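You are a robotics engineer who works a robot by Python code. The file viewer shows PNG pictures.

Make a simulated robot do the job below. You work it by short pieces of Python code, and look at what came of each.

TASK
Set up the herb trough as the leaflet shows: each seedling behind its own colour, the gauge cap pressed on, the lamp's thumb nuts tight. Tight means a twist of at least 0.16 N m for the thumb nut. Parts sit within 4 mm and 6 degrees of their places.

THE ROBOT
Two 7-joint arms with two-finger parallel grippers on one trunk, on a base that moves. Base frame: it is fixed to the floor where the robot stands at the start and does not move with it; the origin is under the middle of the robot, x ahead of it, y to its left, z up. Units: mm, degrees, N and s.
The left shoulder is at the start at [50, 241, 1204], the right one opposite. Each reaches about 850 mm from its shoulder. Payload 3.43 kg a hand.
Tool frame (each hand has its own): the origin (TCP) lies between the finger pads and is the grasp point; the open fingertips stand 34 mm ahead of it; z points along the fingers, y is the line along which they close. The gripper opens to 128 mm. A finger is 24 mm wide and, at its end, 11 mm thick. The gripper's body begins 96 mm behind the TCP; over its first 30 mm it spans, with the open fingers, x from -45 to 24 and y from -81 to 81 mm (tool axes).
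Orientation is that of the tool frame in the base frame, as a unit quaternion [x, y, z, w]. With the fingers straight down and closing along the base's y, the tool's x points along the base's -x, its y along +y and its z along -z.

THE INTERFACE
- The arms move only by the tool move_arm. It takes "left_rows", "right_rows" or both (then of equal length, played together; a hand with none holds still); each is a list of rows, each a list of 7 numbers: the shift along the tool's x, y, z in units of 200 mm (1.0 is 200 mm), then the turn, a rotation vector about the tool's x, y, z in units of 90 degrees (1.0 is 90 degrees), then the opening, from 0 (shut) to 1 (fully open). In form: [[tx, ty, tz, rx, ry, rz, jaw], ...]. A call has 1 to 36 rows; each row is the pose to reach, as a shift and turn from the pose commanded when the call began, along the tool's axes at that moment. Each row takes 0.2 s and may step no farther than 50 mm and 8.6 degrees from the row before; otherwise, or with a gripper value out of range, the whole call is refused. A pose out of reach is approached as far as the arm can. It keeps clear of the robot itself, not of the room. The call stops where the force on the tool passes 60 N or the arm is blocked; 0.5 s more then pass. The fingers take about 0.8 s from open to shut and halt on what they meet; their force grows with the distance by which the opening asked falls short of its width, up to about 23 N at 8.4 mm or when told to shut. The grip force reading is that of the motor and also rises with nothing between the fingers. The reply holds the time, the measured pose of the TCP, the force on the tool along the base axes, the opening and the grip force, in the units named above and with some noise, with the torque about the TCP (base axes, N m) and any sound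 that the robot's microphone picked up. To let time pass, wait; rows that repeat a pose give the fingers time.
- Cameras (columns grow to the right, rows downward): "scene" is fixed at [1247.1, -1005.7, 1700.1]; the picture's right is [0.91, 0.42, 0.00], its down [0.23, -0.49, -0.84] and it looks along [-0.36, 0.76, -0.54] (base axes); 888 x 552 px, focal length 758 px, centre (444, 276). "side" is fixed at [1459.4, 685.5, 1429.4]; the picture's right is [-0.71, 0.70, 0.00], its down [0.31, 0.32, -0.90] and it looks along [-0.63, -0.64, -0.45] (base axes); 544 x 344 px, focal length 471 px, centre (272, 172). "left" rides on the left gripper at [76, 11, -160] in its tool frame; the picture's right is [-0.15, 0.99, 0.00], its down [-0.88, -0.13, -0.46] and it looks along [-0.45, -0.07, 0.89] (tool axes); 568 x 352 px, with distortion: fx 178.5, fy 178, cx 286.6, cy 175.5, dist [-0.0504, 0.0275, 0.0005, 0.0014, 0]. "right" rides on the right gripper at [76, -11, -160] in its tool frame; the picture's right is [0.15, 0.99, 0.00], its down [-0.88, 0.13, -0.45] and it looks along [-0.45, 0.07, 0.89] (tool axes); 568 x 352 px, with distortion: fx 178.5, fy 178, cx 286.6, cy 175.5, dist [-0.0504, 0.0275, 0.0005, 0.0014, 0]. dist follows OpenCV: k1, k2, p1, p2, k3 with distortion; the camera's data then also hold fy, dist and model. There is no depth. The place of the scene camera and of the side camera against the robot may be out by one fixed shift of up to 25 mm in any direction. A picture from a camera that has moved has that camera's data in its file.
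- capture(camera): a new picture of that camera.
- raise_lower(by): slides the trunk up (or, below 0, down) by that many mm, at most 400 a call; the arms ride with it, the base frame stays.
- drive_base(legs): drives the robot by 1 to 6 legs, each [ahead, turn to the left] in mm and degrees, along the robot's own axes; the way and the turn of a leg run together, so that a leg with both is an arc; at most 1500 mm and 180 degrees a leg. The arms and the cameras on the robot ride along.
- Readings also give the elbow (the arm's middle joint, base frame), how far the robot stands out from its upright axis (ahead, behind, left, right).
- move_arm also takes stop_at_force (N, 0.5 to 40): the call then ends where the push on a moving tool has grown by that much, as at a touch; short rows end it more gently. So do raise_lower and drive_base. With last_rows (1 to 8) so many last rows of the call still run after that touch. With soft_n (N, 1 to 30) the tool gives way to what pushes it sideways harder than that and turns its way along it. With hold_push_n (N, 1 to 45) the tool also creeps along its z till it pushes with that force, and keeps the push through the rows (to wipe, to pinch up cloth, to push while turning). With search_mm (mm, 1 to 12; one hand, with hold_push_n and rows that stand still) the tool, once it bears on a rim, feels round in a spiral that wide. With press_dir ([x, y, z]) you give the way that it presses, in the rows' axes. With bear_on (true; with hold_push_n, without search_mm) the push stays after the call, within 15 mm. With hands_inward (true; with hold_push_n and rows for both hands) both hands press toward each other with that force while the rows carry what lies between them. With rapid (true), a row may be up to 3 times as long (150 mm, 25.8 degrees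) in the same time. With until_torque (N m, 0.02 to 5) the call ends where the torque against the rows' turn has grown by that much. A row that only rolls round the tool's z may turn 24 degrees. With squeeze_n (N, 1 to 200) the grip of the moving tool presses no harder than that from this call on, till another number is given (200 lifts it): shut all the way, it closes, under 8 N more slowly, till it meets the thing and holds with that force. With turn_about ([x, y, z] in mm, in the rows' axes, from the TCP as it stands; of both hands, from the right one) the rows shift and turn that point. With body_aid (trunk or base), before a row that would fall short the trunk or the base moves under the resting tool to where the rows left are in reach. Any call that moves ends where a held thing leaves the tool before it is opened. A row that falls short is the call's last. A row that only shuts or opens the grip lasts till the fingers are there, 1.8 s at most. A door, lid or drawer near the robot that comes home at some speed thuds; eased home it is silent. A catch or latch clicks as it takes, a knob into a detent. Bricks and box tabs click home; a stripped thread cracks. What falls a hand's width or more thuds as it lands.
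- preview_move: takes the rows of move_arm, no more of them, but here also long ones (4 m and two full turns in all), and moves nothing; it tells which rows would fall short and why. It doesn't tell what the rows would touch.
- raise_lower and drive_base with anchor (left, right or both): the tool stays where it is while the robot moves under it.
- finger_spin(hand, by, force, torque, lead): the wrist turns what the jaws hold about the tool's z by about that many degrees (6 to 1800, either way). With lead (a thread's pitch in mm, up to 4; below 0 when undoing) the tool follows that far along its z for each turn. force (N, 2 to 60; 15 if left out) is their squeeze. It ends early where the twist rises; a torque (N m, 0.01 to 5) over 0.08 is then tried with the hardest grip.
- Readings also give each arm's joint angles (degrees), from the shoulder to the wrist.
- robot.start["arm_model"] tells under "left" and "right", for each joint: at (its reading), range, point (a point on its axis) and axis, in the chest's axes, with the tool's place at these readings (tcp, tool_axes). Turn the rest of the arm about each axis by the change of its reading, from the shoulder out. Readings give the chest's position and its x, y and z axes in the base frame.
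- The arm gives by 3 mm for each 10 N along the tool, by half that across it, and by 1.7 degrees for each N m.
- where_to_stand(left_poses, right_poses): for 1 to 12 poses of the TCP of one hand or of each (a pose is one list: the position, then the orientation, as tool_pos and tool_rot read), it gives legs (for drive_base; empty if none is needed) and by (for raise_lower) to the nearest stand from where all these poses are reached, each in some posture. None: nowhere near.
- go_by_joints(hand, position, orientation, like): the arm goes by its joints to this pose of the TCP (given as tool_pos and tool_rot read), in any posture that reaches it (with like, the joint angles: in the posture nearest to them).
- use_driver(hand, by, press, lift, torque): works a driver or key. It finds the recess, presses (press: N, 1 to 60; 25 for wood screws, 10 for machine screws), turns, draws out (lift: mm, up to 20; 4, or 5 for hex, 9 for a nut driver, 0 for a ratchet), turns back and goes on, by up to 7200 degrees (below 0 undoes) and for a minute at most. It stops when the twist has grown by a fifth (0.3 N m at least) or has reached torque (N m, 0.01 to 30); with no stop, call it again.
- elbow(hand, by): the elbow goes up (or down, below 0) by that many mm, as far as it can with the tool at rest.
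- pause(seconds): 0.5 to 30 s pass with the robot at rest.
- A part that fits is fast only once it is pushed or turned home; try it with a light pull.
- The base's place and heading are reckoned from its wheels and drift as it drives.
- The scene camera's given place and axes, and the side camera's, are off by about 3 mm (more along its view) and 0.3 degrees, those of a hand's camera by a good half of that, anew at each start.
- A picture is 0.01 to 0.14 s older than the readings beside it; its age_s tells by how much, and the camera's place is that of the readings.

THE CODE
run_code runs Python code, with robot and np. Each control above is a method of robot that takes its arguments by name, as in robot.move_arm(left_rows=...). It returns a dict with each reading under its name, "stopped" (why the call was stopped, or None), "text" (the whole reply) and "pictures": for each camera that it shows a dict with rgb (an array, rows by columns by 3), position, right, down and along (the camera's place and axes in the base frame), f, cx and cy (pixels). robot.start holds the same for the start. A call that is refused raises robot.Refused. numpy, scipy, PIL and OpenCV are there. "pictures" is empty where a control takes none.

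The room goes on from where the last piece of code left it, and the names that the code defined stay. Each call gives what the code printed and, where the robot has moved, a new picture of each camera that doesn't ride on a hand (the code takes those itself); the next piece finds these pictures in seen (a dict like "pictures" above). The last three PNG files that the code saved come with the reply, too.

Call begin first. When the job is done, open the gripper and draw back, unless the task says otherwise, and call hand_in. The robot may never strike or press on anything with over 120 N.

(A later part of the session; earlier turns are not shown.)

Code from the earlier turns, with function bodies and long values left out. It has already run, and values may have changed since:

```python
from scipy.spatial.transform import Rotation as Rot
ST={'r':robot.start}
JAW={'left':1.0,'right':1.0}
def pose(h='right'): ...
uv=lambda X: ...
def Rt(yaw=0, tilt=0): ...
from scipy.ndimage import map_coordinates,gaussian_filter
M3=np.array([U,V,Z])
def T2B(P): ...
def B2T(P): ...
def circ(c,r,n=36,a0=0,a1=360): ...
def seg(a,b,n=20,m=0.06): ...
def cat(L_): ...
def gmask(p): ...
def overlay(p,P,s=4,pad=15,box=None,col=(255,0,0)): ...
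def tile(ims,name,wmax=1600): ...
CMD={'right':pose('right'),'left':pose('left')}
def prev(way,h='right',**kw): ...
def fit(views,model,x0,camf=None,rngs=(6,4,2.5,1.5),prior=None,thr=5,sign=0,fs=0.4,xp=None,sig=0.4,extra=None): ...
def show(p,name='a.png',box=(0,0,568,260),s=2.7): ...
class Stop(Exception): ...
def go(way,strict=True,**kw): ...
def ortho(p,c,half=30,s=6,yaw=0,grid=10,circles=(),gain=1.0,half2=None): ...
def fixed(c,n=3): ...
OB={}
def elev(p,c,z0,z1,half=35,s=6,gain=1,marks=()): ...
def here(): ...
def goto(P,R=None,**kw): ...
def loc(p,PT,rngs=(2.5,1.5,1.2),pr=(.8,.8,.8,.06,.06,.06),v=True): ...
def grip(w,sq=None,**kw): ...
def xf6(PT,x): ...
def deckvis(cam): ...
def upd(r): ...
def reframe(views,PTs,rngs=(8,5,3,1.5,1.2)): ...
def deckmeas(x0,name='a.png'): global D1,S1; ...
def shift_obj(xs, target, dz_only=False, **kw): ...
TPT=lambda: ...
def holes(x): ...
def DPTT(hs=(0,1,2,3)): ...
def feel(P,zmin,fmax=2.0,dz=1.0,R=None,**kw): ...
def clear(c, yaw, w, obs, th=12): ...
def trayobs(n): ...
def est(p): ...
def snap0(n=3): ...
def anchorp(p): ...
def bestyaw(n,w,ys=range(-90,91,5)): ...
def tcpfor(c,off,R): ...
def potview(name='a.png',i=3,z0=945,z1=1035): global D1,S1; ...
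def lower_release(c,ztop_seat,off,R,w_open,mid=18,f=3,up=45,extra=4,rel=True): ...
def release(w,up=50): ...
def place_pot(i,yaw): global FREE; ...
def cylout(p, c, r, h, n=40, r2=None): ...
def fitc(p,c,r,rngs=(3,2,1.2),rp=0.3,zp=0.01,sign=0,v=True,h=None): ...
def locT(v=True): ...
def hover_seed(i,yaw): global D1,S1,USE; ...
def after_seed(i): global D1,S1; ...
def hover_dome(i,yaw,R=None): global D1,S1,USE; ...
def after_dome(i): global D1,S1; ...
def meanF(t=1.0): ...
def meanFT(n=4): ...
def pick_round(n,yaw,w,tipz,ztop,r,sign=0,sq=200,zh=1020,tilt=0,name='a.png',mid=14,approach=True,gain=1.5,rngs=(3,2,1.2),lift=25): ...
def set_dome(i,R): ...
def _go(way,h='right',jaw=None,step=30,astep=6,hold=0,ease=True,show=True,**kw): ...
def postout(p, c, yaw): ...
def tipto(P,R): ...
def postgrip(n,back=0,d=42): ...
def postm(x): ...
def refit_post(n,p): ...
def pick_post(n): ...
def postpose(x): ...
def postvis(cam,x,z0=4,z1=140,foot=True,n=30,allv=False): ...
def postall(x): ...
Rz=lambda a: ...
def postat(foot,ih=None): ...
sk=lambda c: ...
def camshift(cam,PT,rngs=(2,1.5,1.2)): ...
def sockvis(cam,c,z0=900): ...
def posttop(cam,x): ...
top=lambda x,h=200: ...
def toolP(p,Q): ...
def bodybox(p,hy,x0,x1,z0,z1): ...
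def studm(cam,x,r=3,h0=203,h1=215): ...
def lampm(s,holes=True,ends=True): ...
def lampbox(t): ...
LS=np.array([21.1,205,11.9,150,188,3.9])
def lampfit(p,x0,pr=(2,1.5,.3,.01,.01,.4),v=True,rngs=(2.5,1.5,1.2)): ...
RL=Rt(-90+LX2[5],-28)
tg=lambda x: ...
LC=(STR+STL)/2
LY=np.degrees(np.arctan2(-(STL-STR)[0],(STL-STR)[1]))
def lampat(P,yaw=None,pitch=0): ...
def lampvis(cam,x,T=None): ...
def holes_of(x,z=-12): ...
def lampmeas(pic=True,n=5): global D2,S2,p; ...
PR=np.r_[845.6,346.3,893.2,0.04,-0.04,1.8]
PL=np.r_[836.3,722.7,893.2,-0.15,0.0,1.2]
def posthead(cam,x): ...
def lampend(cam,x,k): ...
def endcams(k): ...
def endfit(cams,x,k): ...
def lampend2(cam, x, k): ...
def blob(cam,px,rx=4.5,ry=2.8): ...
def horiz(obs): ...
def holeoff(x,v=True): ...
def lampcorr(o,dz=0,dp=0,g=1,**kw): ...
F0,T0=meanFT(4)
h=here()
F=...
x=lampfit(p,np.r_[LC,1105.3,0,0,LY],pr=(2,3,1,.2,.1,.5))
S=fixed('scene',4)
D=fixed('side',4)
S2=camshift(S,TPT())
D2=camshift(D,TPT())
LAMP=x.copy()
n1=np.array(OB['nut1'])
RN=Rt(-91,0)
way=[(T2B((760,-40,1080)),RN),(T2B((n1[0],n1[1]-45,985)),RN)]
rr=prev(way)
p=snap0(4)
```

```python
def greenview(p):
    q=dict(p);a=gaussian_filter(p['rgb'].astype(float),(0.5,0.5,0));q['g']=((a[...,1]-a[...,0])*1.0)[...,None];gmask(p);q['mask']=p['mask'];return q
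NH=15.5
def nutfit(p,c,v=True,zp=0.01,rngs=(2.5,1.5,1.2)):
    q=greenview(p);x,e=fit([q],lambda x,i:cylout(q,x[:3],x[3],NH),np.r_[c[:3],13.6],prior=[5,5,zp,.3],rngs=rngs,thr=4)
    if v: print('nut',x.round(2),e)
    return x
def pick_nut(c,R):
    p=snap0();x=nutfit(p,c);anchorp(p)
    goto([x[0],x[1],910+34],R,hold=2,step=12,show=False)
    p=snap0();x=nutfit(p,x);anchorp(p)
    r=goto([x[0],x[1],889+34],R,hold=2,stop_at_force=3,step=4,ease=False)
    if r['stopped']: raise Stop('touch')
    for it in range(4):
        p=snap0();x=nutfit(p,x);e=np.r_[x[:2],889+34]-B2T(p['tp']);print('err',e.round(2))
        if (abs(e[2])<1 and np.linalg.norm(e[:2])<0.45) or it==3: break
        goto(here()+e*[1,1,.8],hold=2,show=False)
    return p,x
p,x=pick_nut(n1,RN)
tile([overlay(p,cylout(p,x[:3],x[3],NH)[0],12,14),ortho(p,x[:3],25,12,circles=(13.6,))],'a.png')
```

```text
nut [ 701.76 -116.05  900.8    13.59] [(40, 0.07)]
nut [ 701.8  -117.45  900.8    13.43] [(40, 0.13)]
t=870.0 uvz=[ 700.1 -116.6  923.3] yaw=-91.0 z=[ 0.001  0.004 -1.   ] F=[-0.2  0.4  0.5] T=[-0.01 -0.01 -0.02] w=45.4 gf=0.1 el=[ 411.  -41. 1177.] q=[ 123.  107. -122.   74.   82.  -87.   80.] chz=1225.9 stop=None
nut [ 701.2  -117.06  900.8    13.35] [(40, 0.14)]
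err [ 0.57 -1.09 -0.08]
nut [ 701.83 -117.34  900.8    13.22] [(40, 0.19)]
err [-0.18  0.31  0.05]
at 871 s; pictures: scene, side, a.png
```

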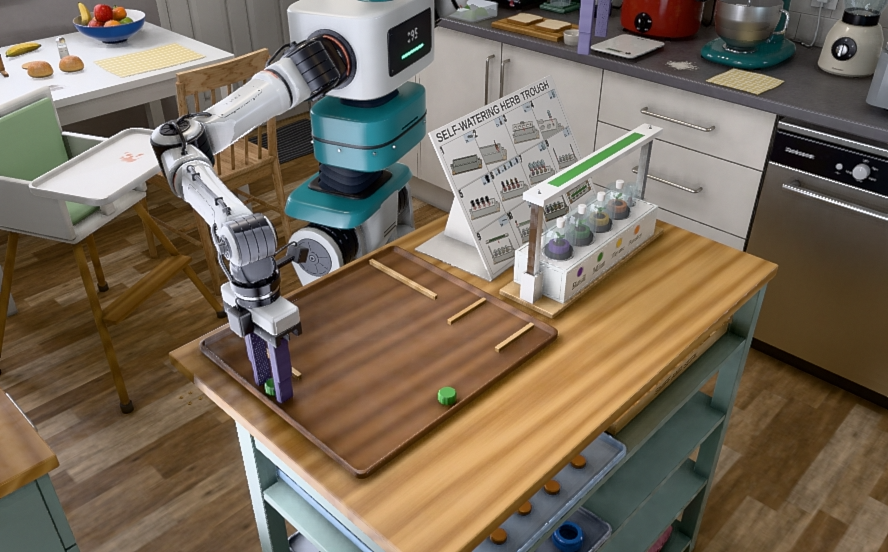

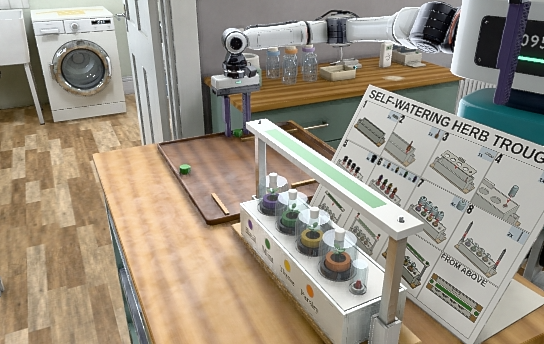

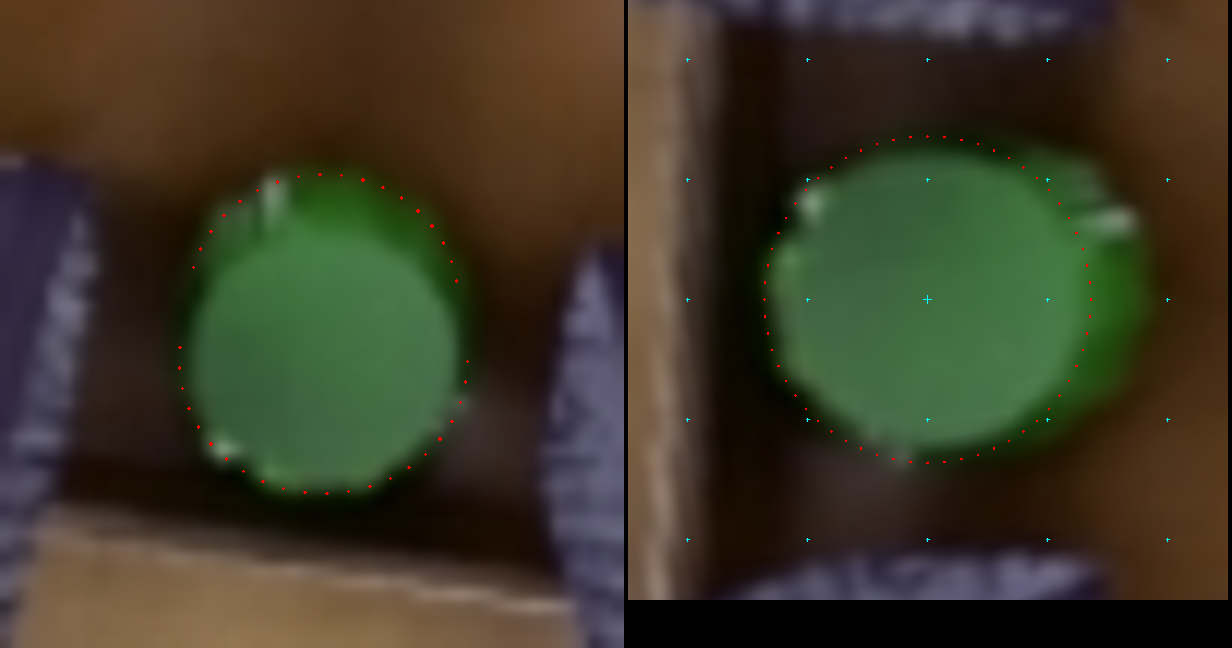

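```python
off0=(M3@p['tR']).T@(x[:3]-B2T(p['tp']));print('before grip',off0.round(2))
grip(0,200);goto(here()+[0,0,30],step=8,hold=1)
def nut_in_hand(p,off):
    c=B2T(p['tp'])+M3@p['tR']@off;x=nutfit(p,c,v=False);o=(M3@p['tR']).T@(x[:3]-B2T(p['tp']));print('in hand',o.round(2),x[3].round(2));return o,x
p=snap0();o,x=nut_in_hand(p,off0);im1=overlay(p,cylout(p,x[:3],x[3],NH)[0],12,14)
way=[(T2B((760,-20,1100)),Rt(-60,0)),(T2B((830,180,1185)),Rt(-10,0)),(T2B((880,340,1175)),Rt(0,0))]
rr=prev(way);assert 'every row' in rr['text']
go(way,step=28,hold=2)
p=snap0(4);o,x=nut_in_hand(p,off0);tile([im1,overlay(p,cylout(p,x[:3],x[3],NH)[0],12,14)],'a.png');show(p,'b.png')
```

```text
before grip [ 0.24 -0.2  22.16]
t=871.9 uvz=[ 702.4 -118.   923.3] yaw=-91.0 z=[ 0.001  0.004 -1.   ] F=[ 0.  -0.1  0.1] T=[ 0.01  0.   -0.01] w=27.1 gf=23.3 el=[ 411.  -41. 1178.] q=[ 123.  106. -123.   73.   82.  -87.   80.] chz=1225.9 stop=None
t=873.5 uvz=[ 701.8 -117.8  954. ] yaw=-91.0 z=[ 0.001  0.004 -1.   ] F=[ 0.2 -0.2 -0.5] T=[ 0.01 -0.04  0.  ] w=27.1 gf=23.0 el=[ 410.  -40. 1178.] q=[ 125.  107. -118.   74.   79.  -93.   79.] chz=1226.2 stop=None
in hand [ 0.58 -0.01 22.16] 12.97
every row is in reach
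t=879.6 uvz=[ 878.8  338.1 1177.8] yaw=0.0 z=[-0.001  0.006 -1.   ] F=[-0.2 -0.3  0.6] T=[0.02 0.01 0.  ] w=27.1 gf=22.9 el=[ 641.  173. 1334.] q=[ 116.   38. -102.   58.  105. -104.   39.] chz=1223.9 stop=None
in hand [ 0.95 -0.   22.16] 12.65
at 880 s; pictures: scene, side, a.png, b.png
```

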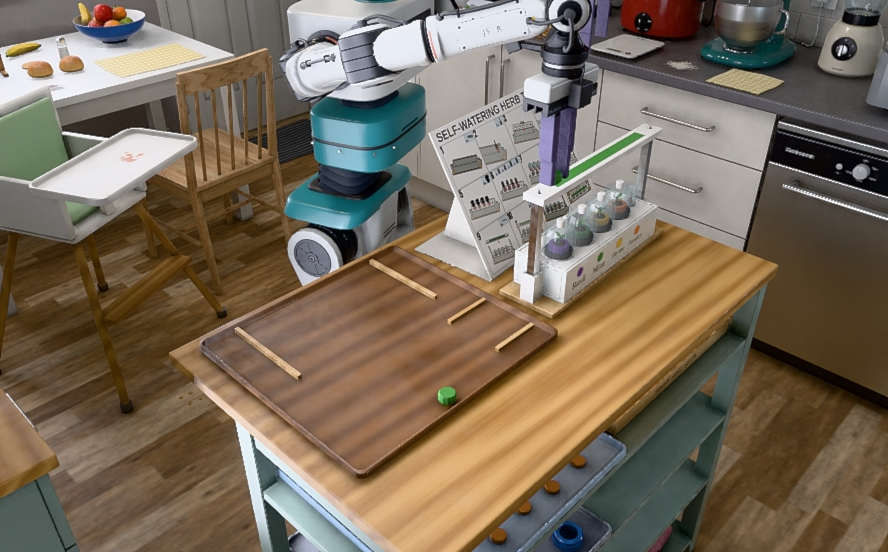

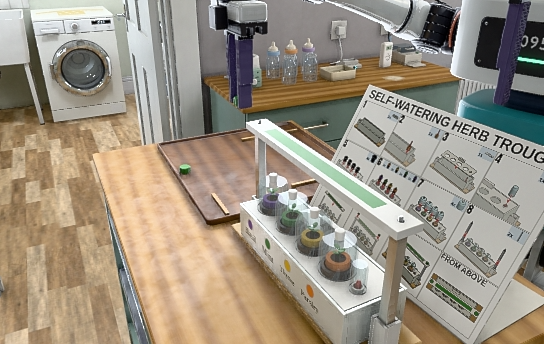

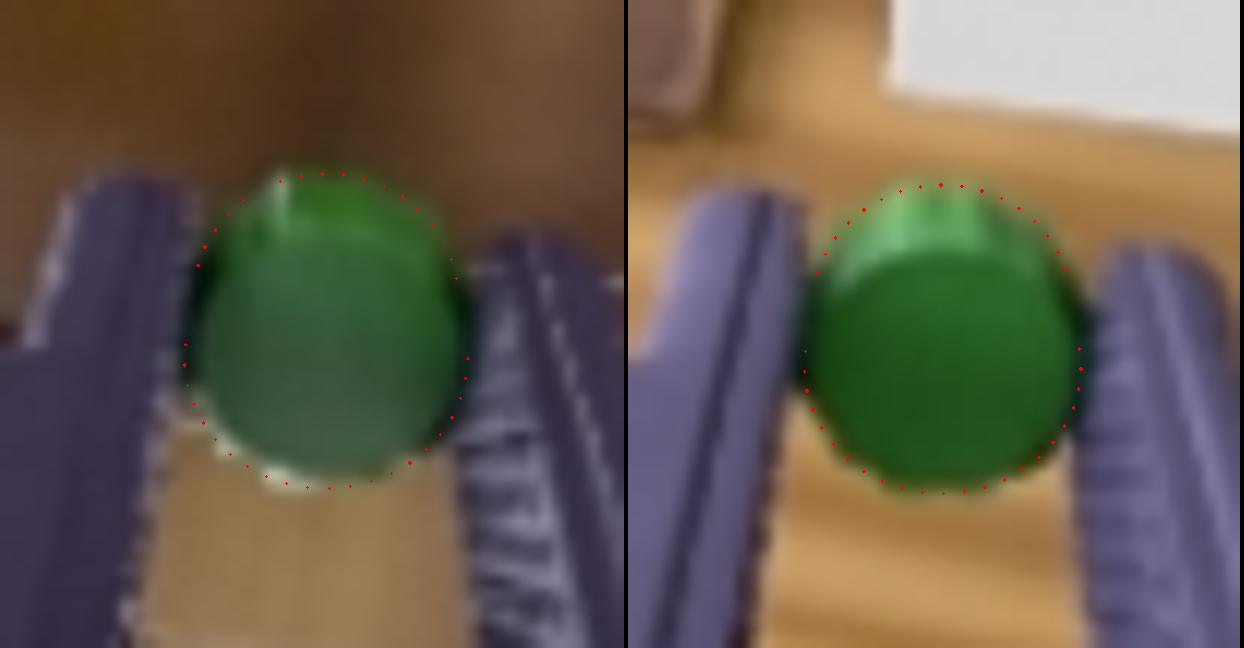

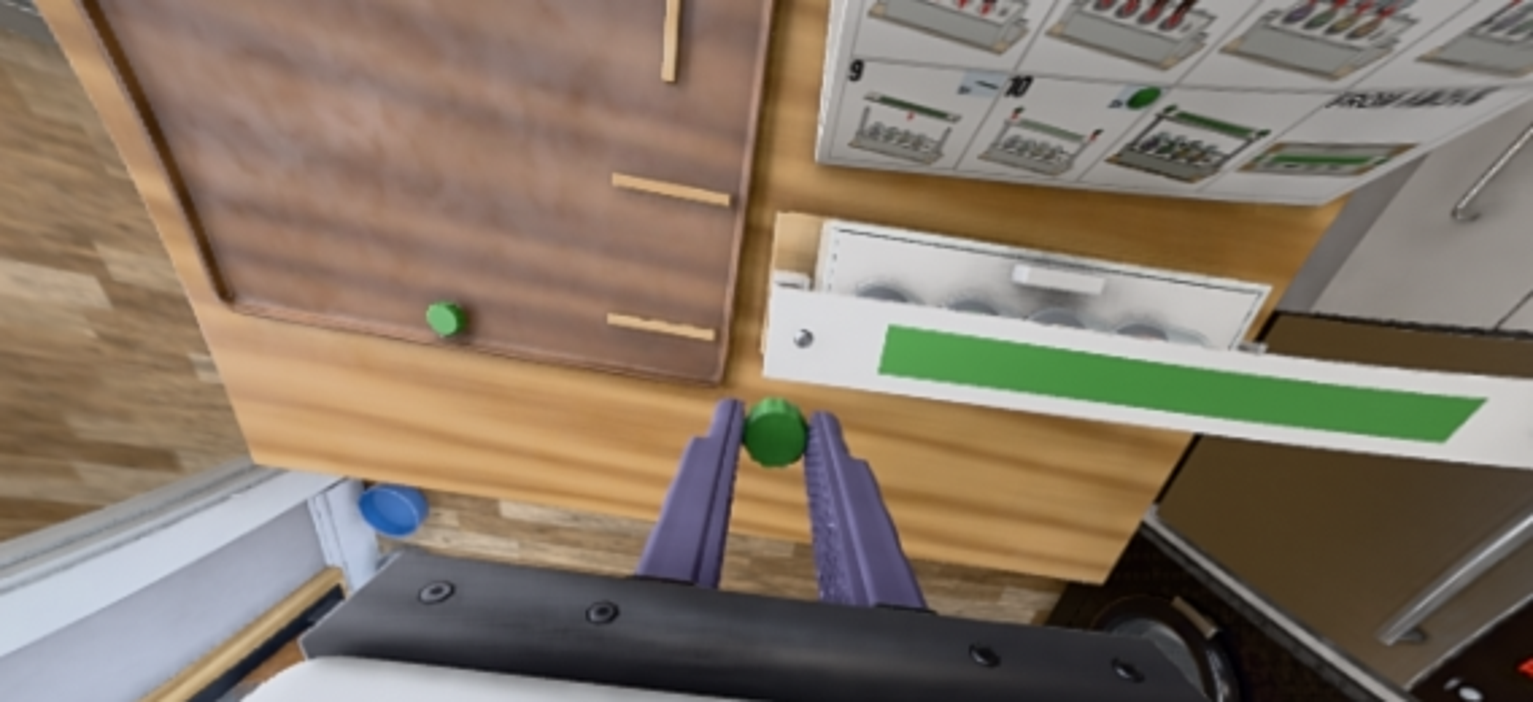

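```python
OFFN=np.array([0.5,0,22.2+NH])
def lampk(k,lim=20):
    P,Tn=lampm(LS,holes=False);m=P[:,1]*k>lim
    P2,T2=cat([seg([-LS[0],k*LS[1],0],[LS[0],k*LS[1],0],10,.1),seg([-LS[2],k*LS[3],.2],[LS[2],k*LS[3],.2],8,.1)])
    return np.vstack([P[m],P2]),np.vstack([Tn[m],T2])
def loclamp(k,n=4,v=True):
    p=snap0(n);q=loc(p,xf6(lampk(k),LAMP),rngs=(3,2,1.2),pr=(2,2,1.2,.05,.05,.15),v=v);q['raw']=p['raw'];return q
goto((905,340,1160),Rt(0,0),step=12,hold=2)
pa=loclamp(-1)
goto((850,400,1162),Rt(90,0),step=14,astep=7,hold=2)
pb=loclamp(-1)
hR=holes_of(LAMP,0)[0];print(hR)
tile([ortho(q_,hR+[0,0,dz],10,24,grid=2,circles=(3,4)) for q_ in(pa,pb) for dz in(0,6)],'a.png',1000);show(pb,'b.png')
```

```text
t=881.2 uvz=[ 905.1  340.1 1162.6] yaw=0.0 z=[ 0.004  0.003 -1.   ] F=[ 0.6 -0.6 -0.2] T=[ 0.01 -0.03 -0.01] w=27.1 gf=23.3 el=[ 651.  194. 1327.] q=[ 114.   34. -104.   49.  105. -102.   33.] chz=1223.6 stop=None
loc [-0.87  0.52  0.25  0.    0.    0.  ] [(89, 0.16)]
t=884.7 uvz=[ 850.   398.3 1165.6] yaw=89.8 z=[ 0.001  0.002 -1.   ] F=[-1.1  0.2 -0.3] T=[0.   0.02 0.02] w=27.1 gf=22.9 el=[ 650.  186. 1322.] q=[ 112.   36.  -96.   67.  104. -104.  -39.] chz=1227.5 stop=None
loc [-0.5   0.31 -1.21  0.    0.    0.02] [(62, 0.17)]
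[ 846.09511143  347.25685203 1105.06338725]
at 885 s; pictures: scene, side, a.png, b.png
```

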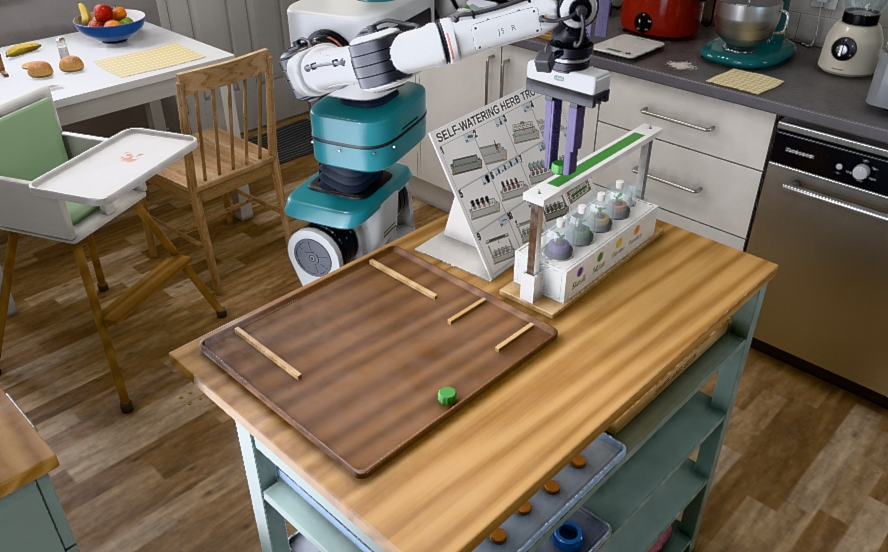

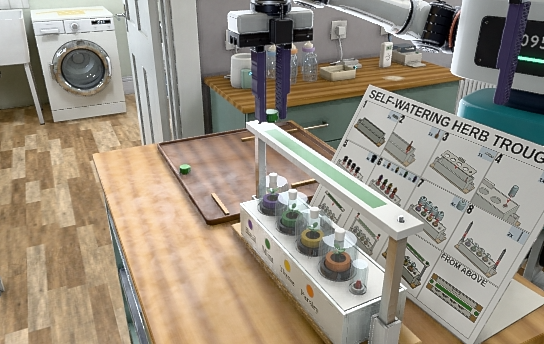

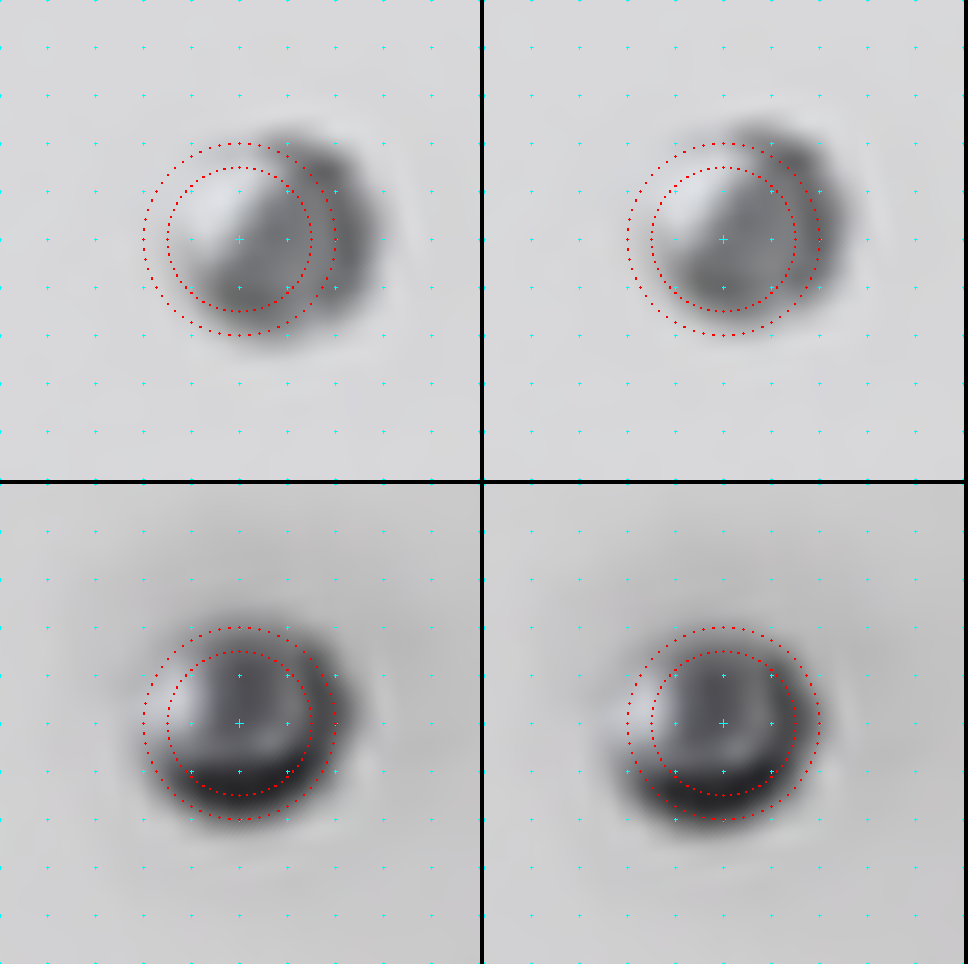

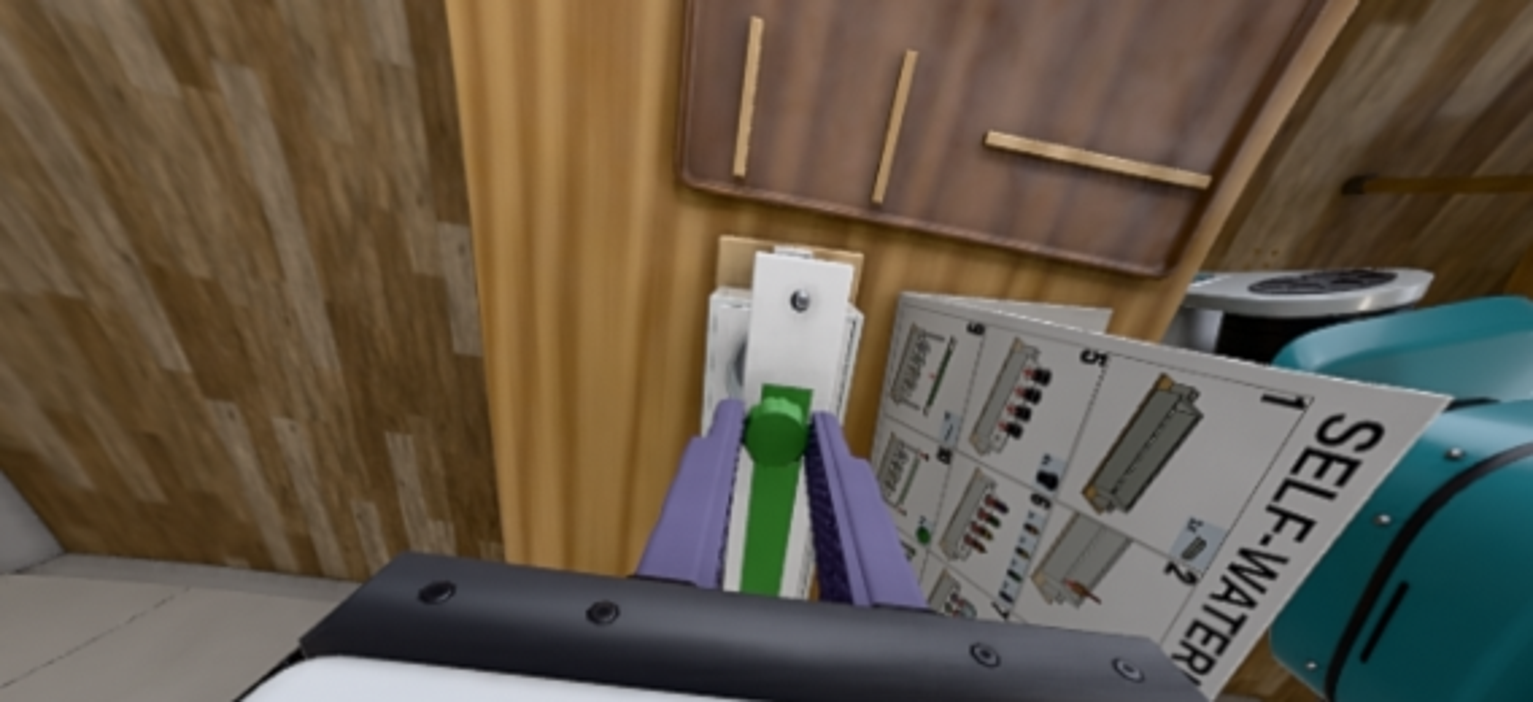

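```python
RS=Rt(180,0);STUD=np.r_[hR[:2]+[-0.8,-0.6],1111.2]
nutat=lambda P,R:np.array(P)-M3@R@OFFN
way=[(T2B((838,370,1170)),Rt(135,0)),(T2B(nutat(STUD+[-25,0,18],RS)),RS)]
rr=prev(way);assert 'every row' in rr['text']
go(way,step=14,astep=7,hold=2)
pc=loclamp(-1)
xh_,e=fit([pc],lambda x,i:circ(x[:3],x[3],30),np.r_[hR,4.1],prior=[2,2,.01,.2],rngs=(2,1.5,1.2),sign=0);print(xh_.round(2),e)
tile([ortho(pc,hR+[0,0,dz],10,24,grid=2,circles=(3,4)) for dz in(0,6)]+[overlay(pc,xf6(lampk(-1),LAMP)[0],5,20),overlay(pa,xf6(lampk(-1),LAMP)[0],5,20)],'a.png',1200)
```

```text
every row is in reach
t=888.8 uvz=[ 820.4  345.8 1169. ] yaw=179.7 z=[-0.     0.002 -1.   ] F=[-0.3  0.  -0.5] T=[ 0.05  0.01 -0.01] w=27.1 gf=22.8 el=[ 633.  130. 1315.] q=[ 112.   47.  -92.   79.  103. -107. -127.] chz=1227.0 stop=None
loc [-1.38 -1.2   0.12  0.    0.   -0.02] [(101, 0.16)]
[ 845.89  346.73 1105.06    4.24] [(26, 0.05)]
at 889 s; pictures: scene, side, a.png
```

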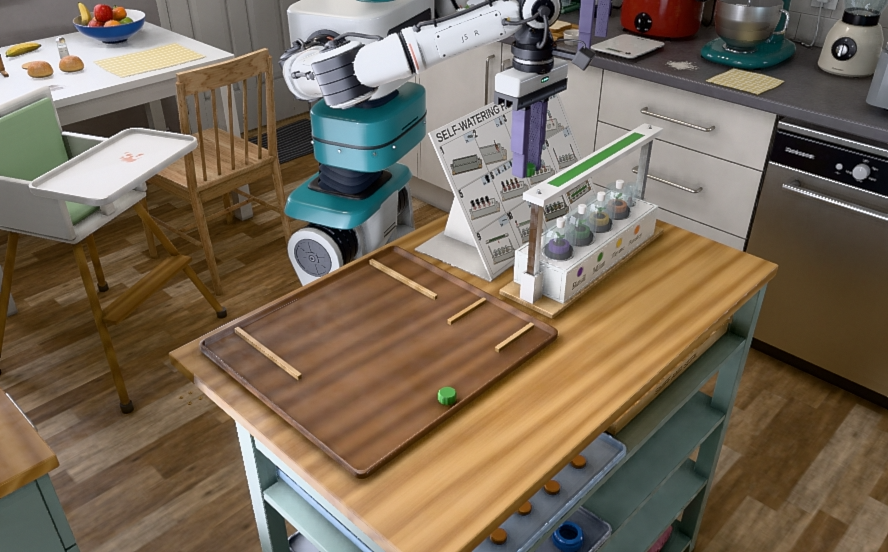

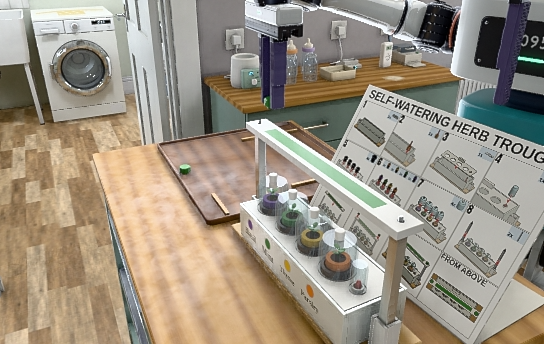

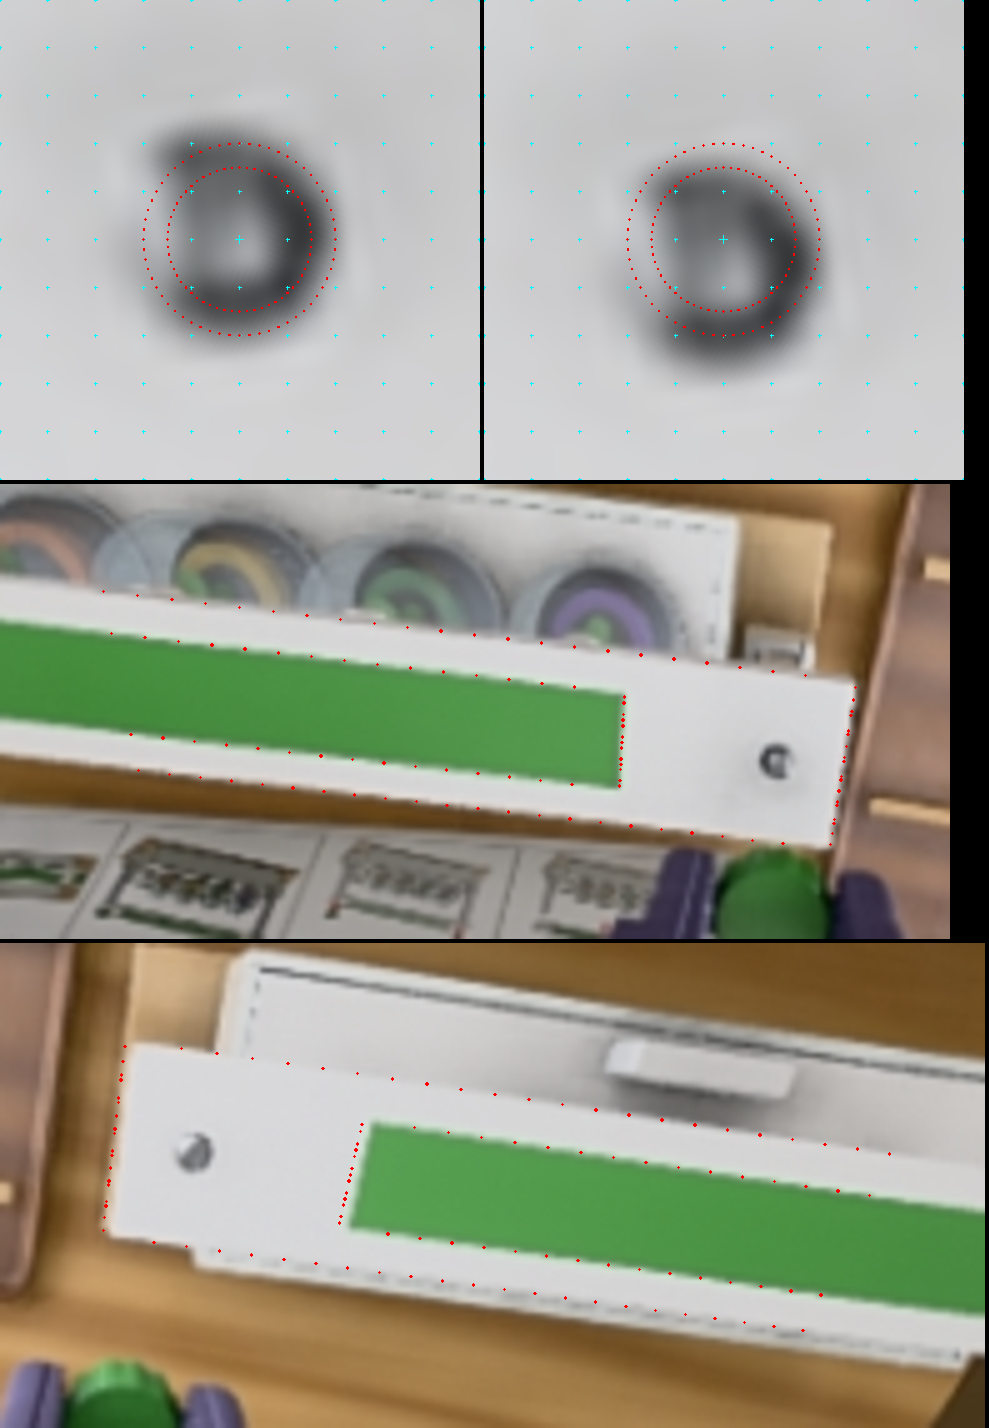

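```python
STUD=np.r_[hR[:2]+[-0.5,-0.8],1111.2]
anchorp(pc)
goto(nutat(STUD+[0,0,12],RS),RS,step=8,hold=1,show=False)
def align(k,zb,tol=0.35,n=4):
    for it in range(n):
        q=loclamp(k,3,v=False);b=B2T(q['tp'])+M3@q['tR']@OFFN;e=np.r_[STUD[:2],zb]-b;print('nut bottom',b.round(2),'err',e.round(2),'z-axis',(M3@q['tR'][:,2]).round(4))
        if (np.linalg.norm(e[:2])<tol and abs(e[2])<1.5) or it==n-1: break
        goto(here()+e*[1,1,.8],step=4,hold=2,show=False)
    return q
q=align(-1,1114.5)
overlay(q,xf6(lampk(-1),LAMP)[0],5,20).save('a.png')
S=fixed('scene',4);D=fixed('side',4);S2=camshift(S,TPT());D2=camshift(D,TPT())
tile([elev(c_,top(PR),1070,1140,35,8) for c_ in(S2,D2)],'b.png',1700)
```

```text
nut bottom [ 847.19  346.75 1125.15] err [ -1.59  -0.29 -10.65] z-axis [-0.001   0.0021 -1.    ]
nut bottom [ 845.53  347.19 1116.59] err [ 0.06 -0.74 -2.09] z-axis [-0.0001  0.0014 -1.    ]
nut bottom [ 845.01  346.82 1114.44] err [ 0.58 -0.37  0.06] z-axis [-0.0002  0.0016 -1.    ]
nut bottom [ 845.68  345.97 1114.32] err [-0.09  0.49  0.18] z-axis [-0.0001  0.0017 -1.    ]
camshift [-0.39  0.01] [(108, 0.13)]
camshift [-0.18  0.14] [(97, 0.1)]
at 893 s; pictures: scene, side, a.png, b.png
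```

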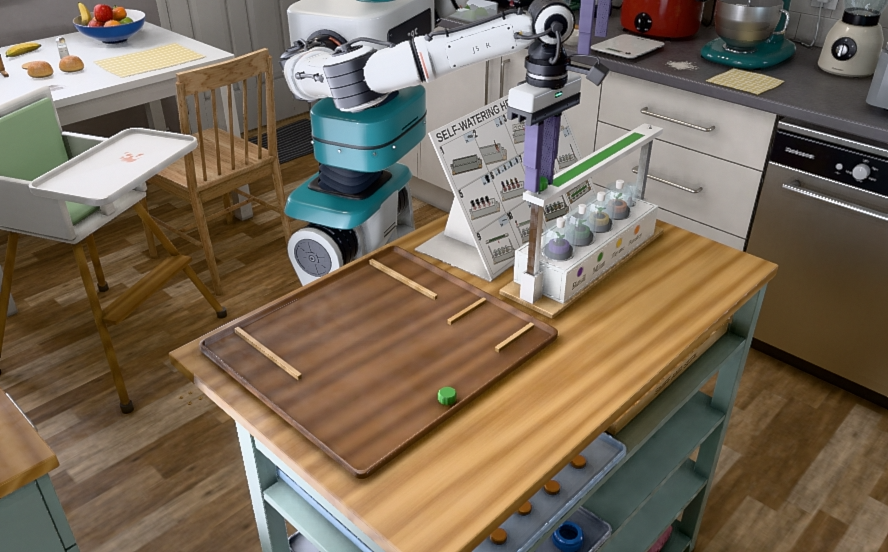

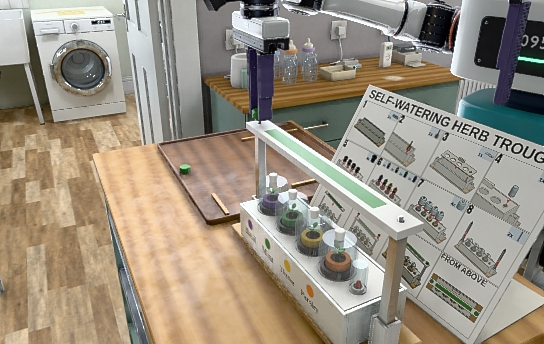

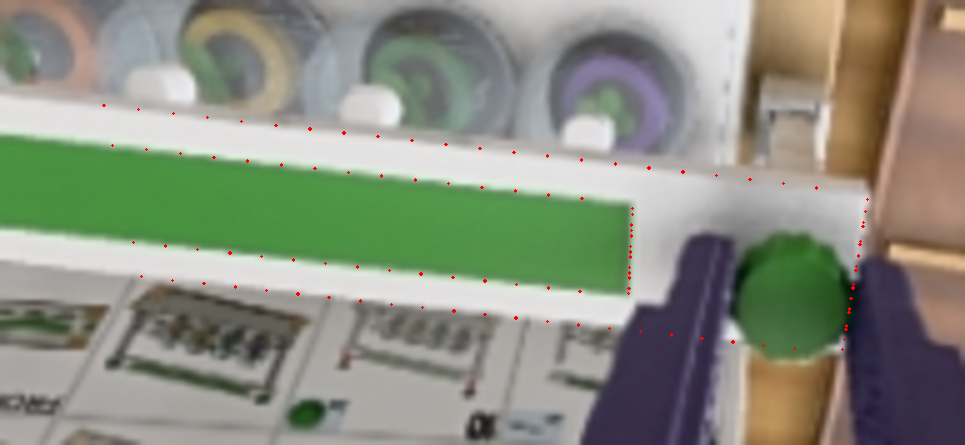

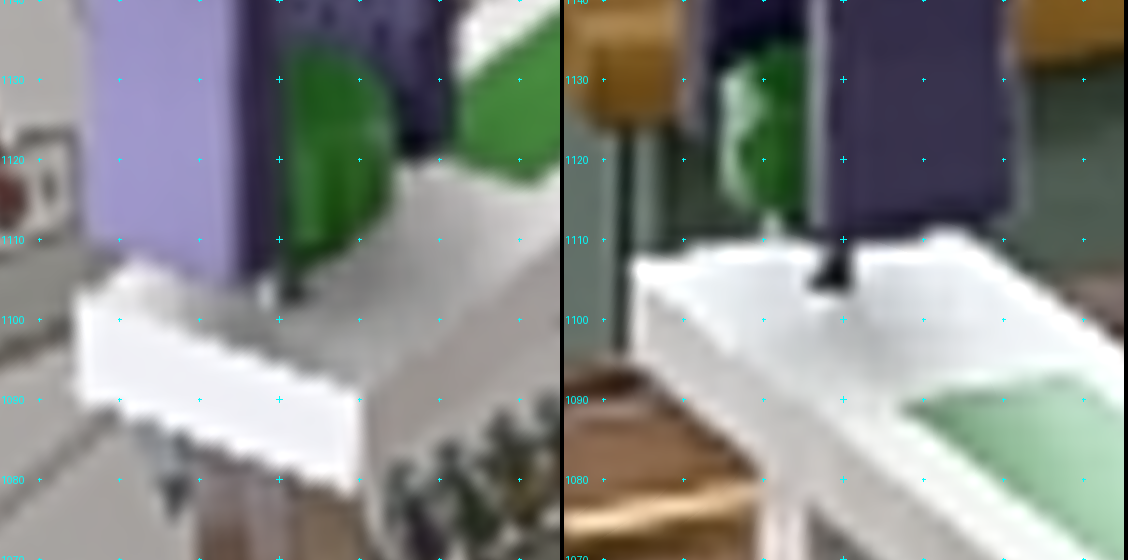

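```python
h=here()+[-0.3,0.35,0]
goto(h,hold=1,show=False)
F0,T0=meanFT(4);print(F0.round(2),T0.round(3))
for dz in np.arange(2,13.1,1.0):
    r=goto(h-[0,0,dz],step=1.5,ease=False,hold=2,show=False)
    F,T_=meanFT(1);q=loclamp(-1,2,v=False);b=B2T(q['tp'])+M3@q['tR']@OFFN
    print(dz,b.round(2),(F-F0).round(2),(T_-T0).round(3),r['stopped'])
    if (F-F0)[2]>3: break
S=fixed('scene',4);D=fixed('side',4);S2=camshift(S,TPT());D2=camshift(D,TPT())
tile([elev(c_,top(PR),1070,1140,35,8) for c_ in(S2,D2)],'b.png',1700)
```

```text
[0.57 0.18 0.12] [-0.013  0.017 -0.007]
2.0 [ 845.42  345.9  1111.54] [ 0.32 -0.01 -1.52] [-0.038 -0.022 -0.012] None
3.0 [ 845.42  345.88 1111.55] [-0.86 -0.27  0.27] [-0.008  0.018  0.027] None
4.0 [ 845.31  346.03 1111.33] [ 0.03 -0.1   2.17] [-0.041 -0.044 -0.012] None
5.0 [ 845.24  346.03 1111.28] [-0.62  0.65  3.77] [-0.052 -0.079 -0.012] None
camshift [-0.26 -0.08] [(108, 0.15)]
camshift [-0.17  0.14] [(99, 0.1)]
at 901 s; pictures: scene, side, b.png
```

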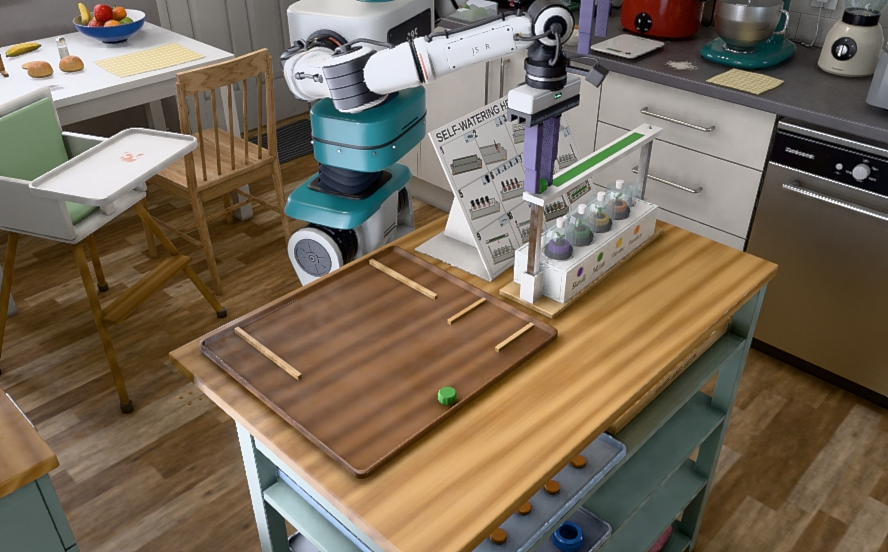

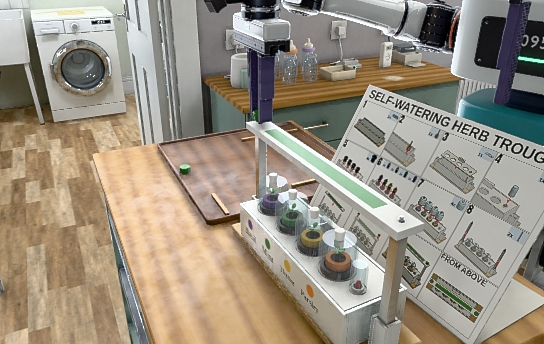

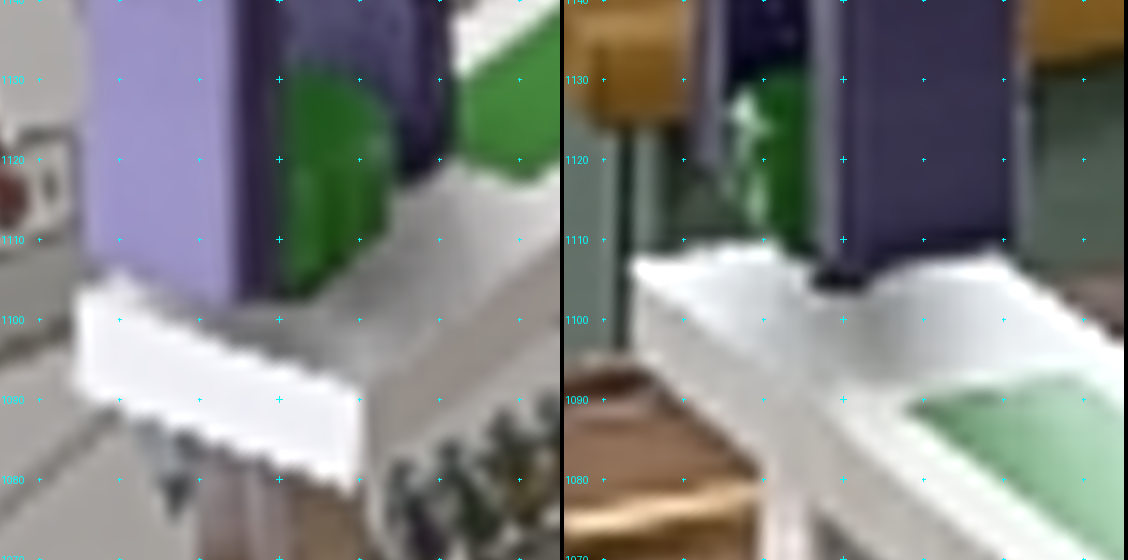

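```python
def turn(deg,dz=0,ut=0.15,per=12,hold=2,dxy=(0,0),**kw):
    n=int(np.ceil(abs(deg)/per));p0_,R0_=CMD['right'];j=JAW['right']
    dv=R0_.T@T2B([dxy[0],dxy[1],-dz])/200
    rows=[[float(dv[0]*(i+1)/n),float(dv[1]*(i+1)/n),float(dv[2]*(i+1)/n),0,0,float(deg/90*(i+1)/n),j] for i in range(n)];rows+=[rows[-1]]*hold
    if ut: kw['until_torque']=ut
    r=upd(robot.move_arm(right_rows=rows,**kw))
    if r['stopped'] or 'hold_push_n' in kw or 'out of reach' in r['text']: CMD['right']=pose('right')
    else: CMD['right']=(p0_+R0_@dv*200,R0_@Rot.from_euler('z',deg,degrees=True).as_matrix())
    known=('time_s','left_','right_','trunk travel','robot x','stands out','chest ','right joints allow','left joints allow')
    for l in r['text'].split('\n'):
        if not l.startswith(known): print('   >',l)
    return r
def nstat(k,r=None):
    F,T_=meanFT(2);q=loclamp(k,2,v=False);b=B2T(q['tp'])+M3@q['tR']@OFFN
    print('J7',round(ST['r']['right_joint angles'][6]),'nut',b.round(2),'tcp',uv(ST['r']['right_tool_pos']),'F',(F-F0).round(2),'T',(T_-T0).round(3),'w',ST['r']['right_grip_width']);return F-F0,T_-T0,b
for i in range(4):
    r=turn(60,dz=0.2);print('T at end',B2T(r['right_torque']).round(3));F,T_,b=nstat(-1)
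    if r['stopped'] or np.linalg.norm(F)>8: break
```

```text
T at end [-0.129 -0.092  0.04 ]
J7 -71 nut [ 845.16  345.94 1111.12] tcp [ 844.1  347.2 1148.6] F [-0.74 -0.65  4.52] T [-0.146 -0.061  0.022] w 27.1
T at end [-0.095 -0.134  0.08 ]
J7 -11 nut [ 845.63  349.8  1110.47] tcp [ 844.4  347.3 1148.4] F [ 1.21 -0.88  3.42] T [-0.085 -0.173  0.042] w 27.1
T at end [-0.179 -0.066  0.01 ]
J7 48 nut [ 845.54  346.14 1110.3 ] tcp [ 845.3  346.9 1147.3] F [-0.65 -1.3   3.82] T [-0.166 -0.098  0.037] w 27.1
T at end [-0.172 -0.053  0.   ]
J7 108 nut [ 845.45  345.78 1111.22] tcp [ 844.3  345.8 1148.8] F [ 0.17 -0.89  4.02] T [-0.131 -0.093  0.017] w 27.1
at 911 s; pictures: scene, side
```

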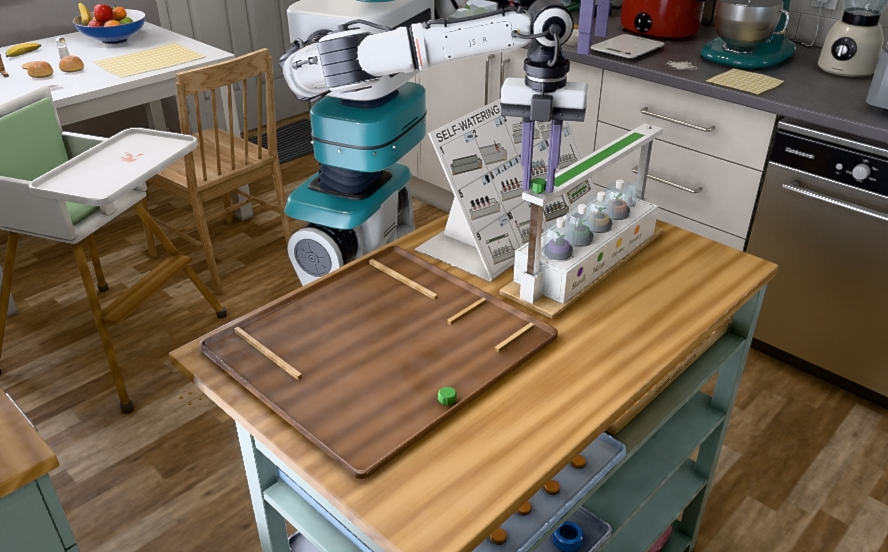

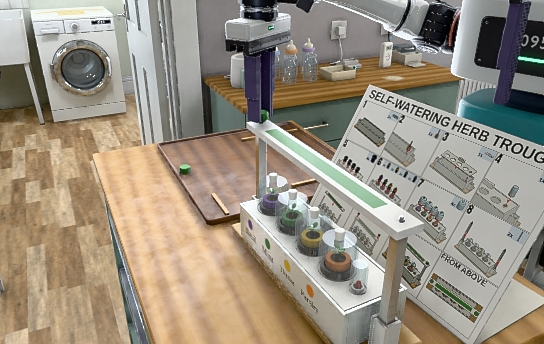

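```python
r=turn(50,dz=0.15);F,T_,b=nstat(-1)
h=here()
for dz in (2,3.5,4.5,5.5):
    goto(h+[0,0,dz],step=1.5,ease=False,hold=2,show=False);F,T_,b=nstat(-1)
    if F[2]<-1.2: break
S=fixed('scene',4);D=fixed('side',4);S2=camshift(S,TPT());D2=camshift(D,TPT())
tile([elev(c_,top(PR),1070,1140,35,8) for c_ in(S2,D2)],'b.png',1700)
```

```text
J7 157 nut [ 845.46  345.98 1109.63] tcp [ 845.4  347.7 1147.9] F [-1.05 -1.53  5.77] T [-0.174 -0.054  0.027] w 27.1
J7 157 nut [ 845.42  346.07 1110.15] tcp [ 845.1  347.4 1148. ] F [ 0.22 -0.72  2.07] T [-0.161 -0.113 -0.007] w 27.1
J7 158 nut [ 845.37  346.17 1109.96] tcp [ 845.2  348.1 1148.2] F [-0.4  -1.59 -3.02] T [-0.204 -0.126  0.022] w 27.1
camshift [-0.47  0.11] [(105, 0.13)]
camshift [-0.18  0.15] [(100, 0.11)]
at 917 s; pictures: scene, side, b.png
```

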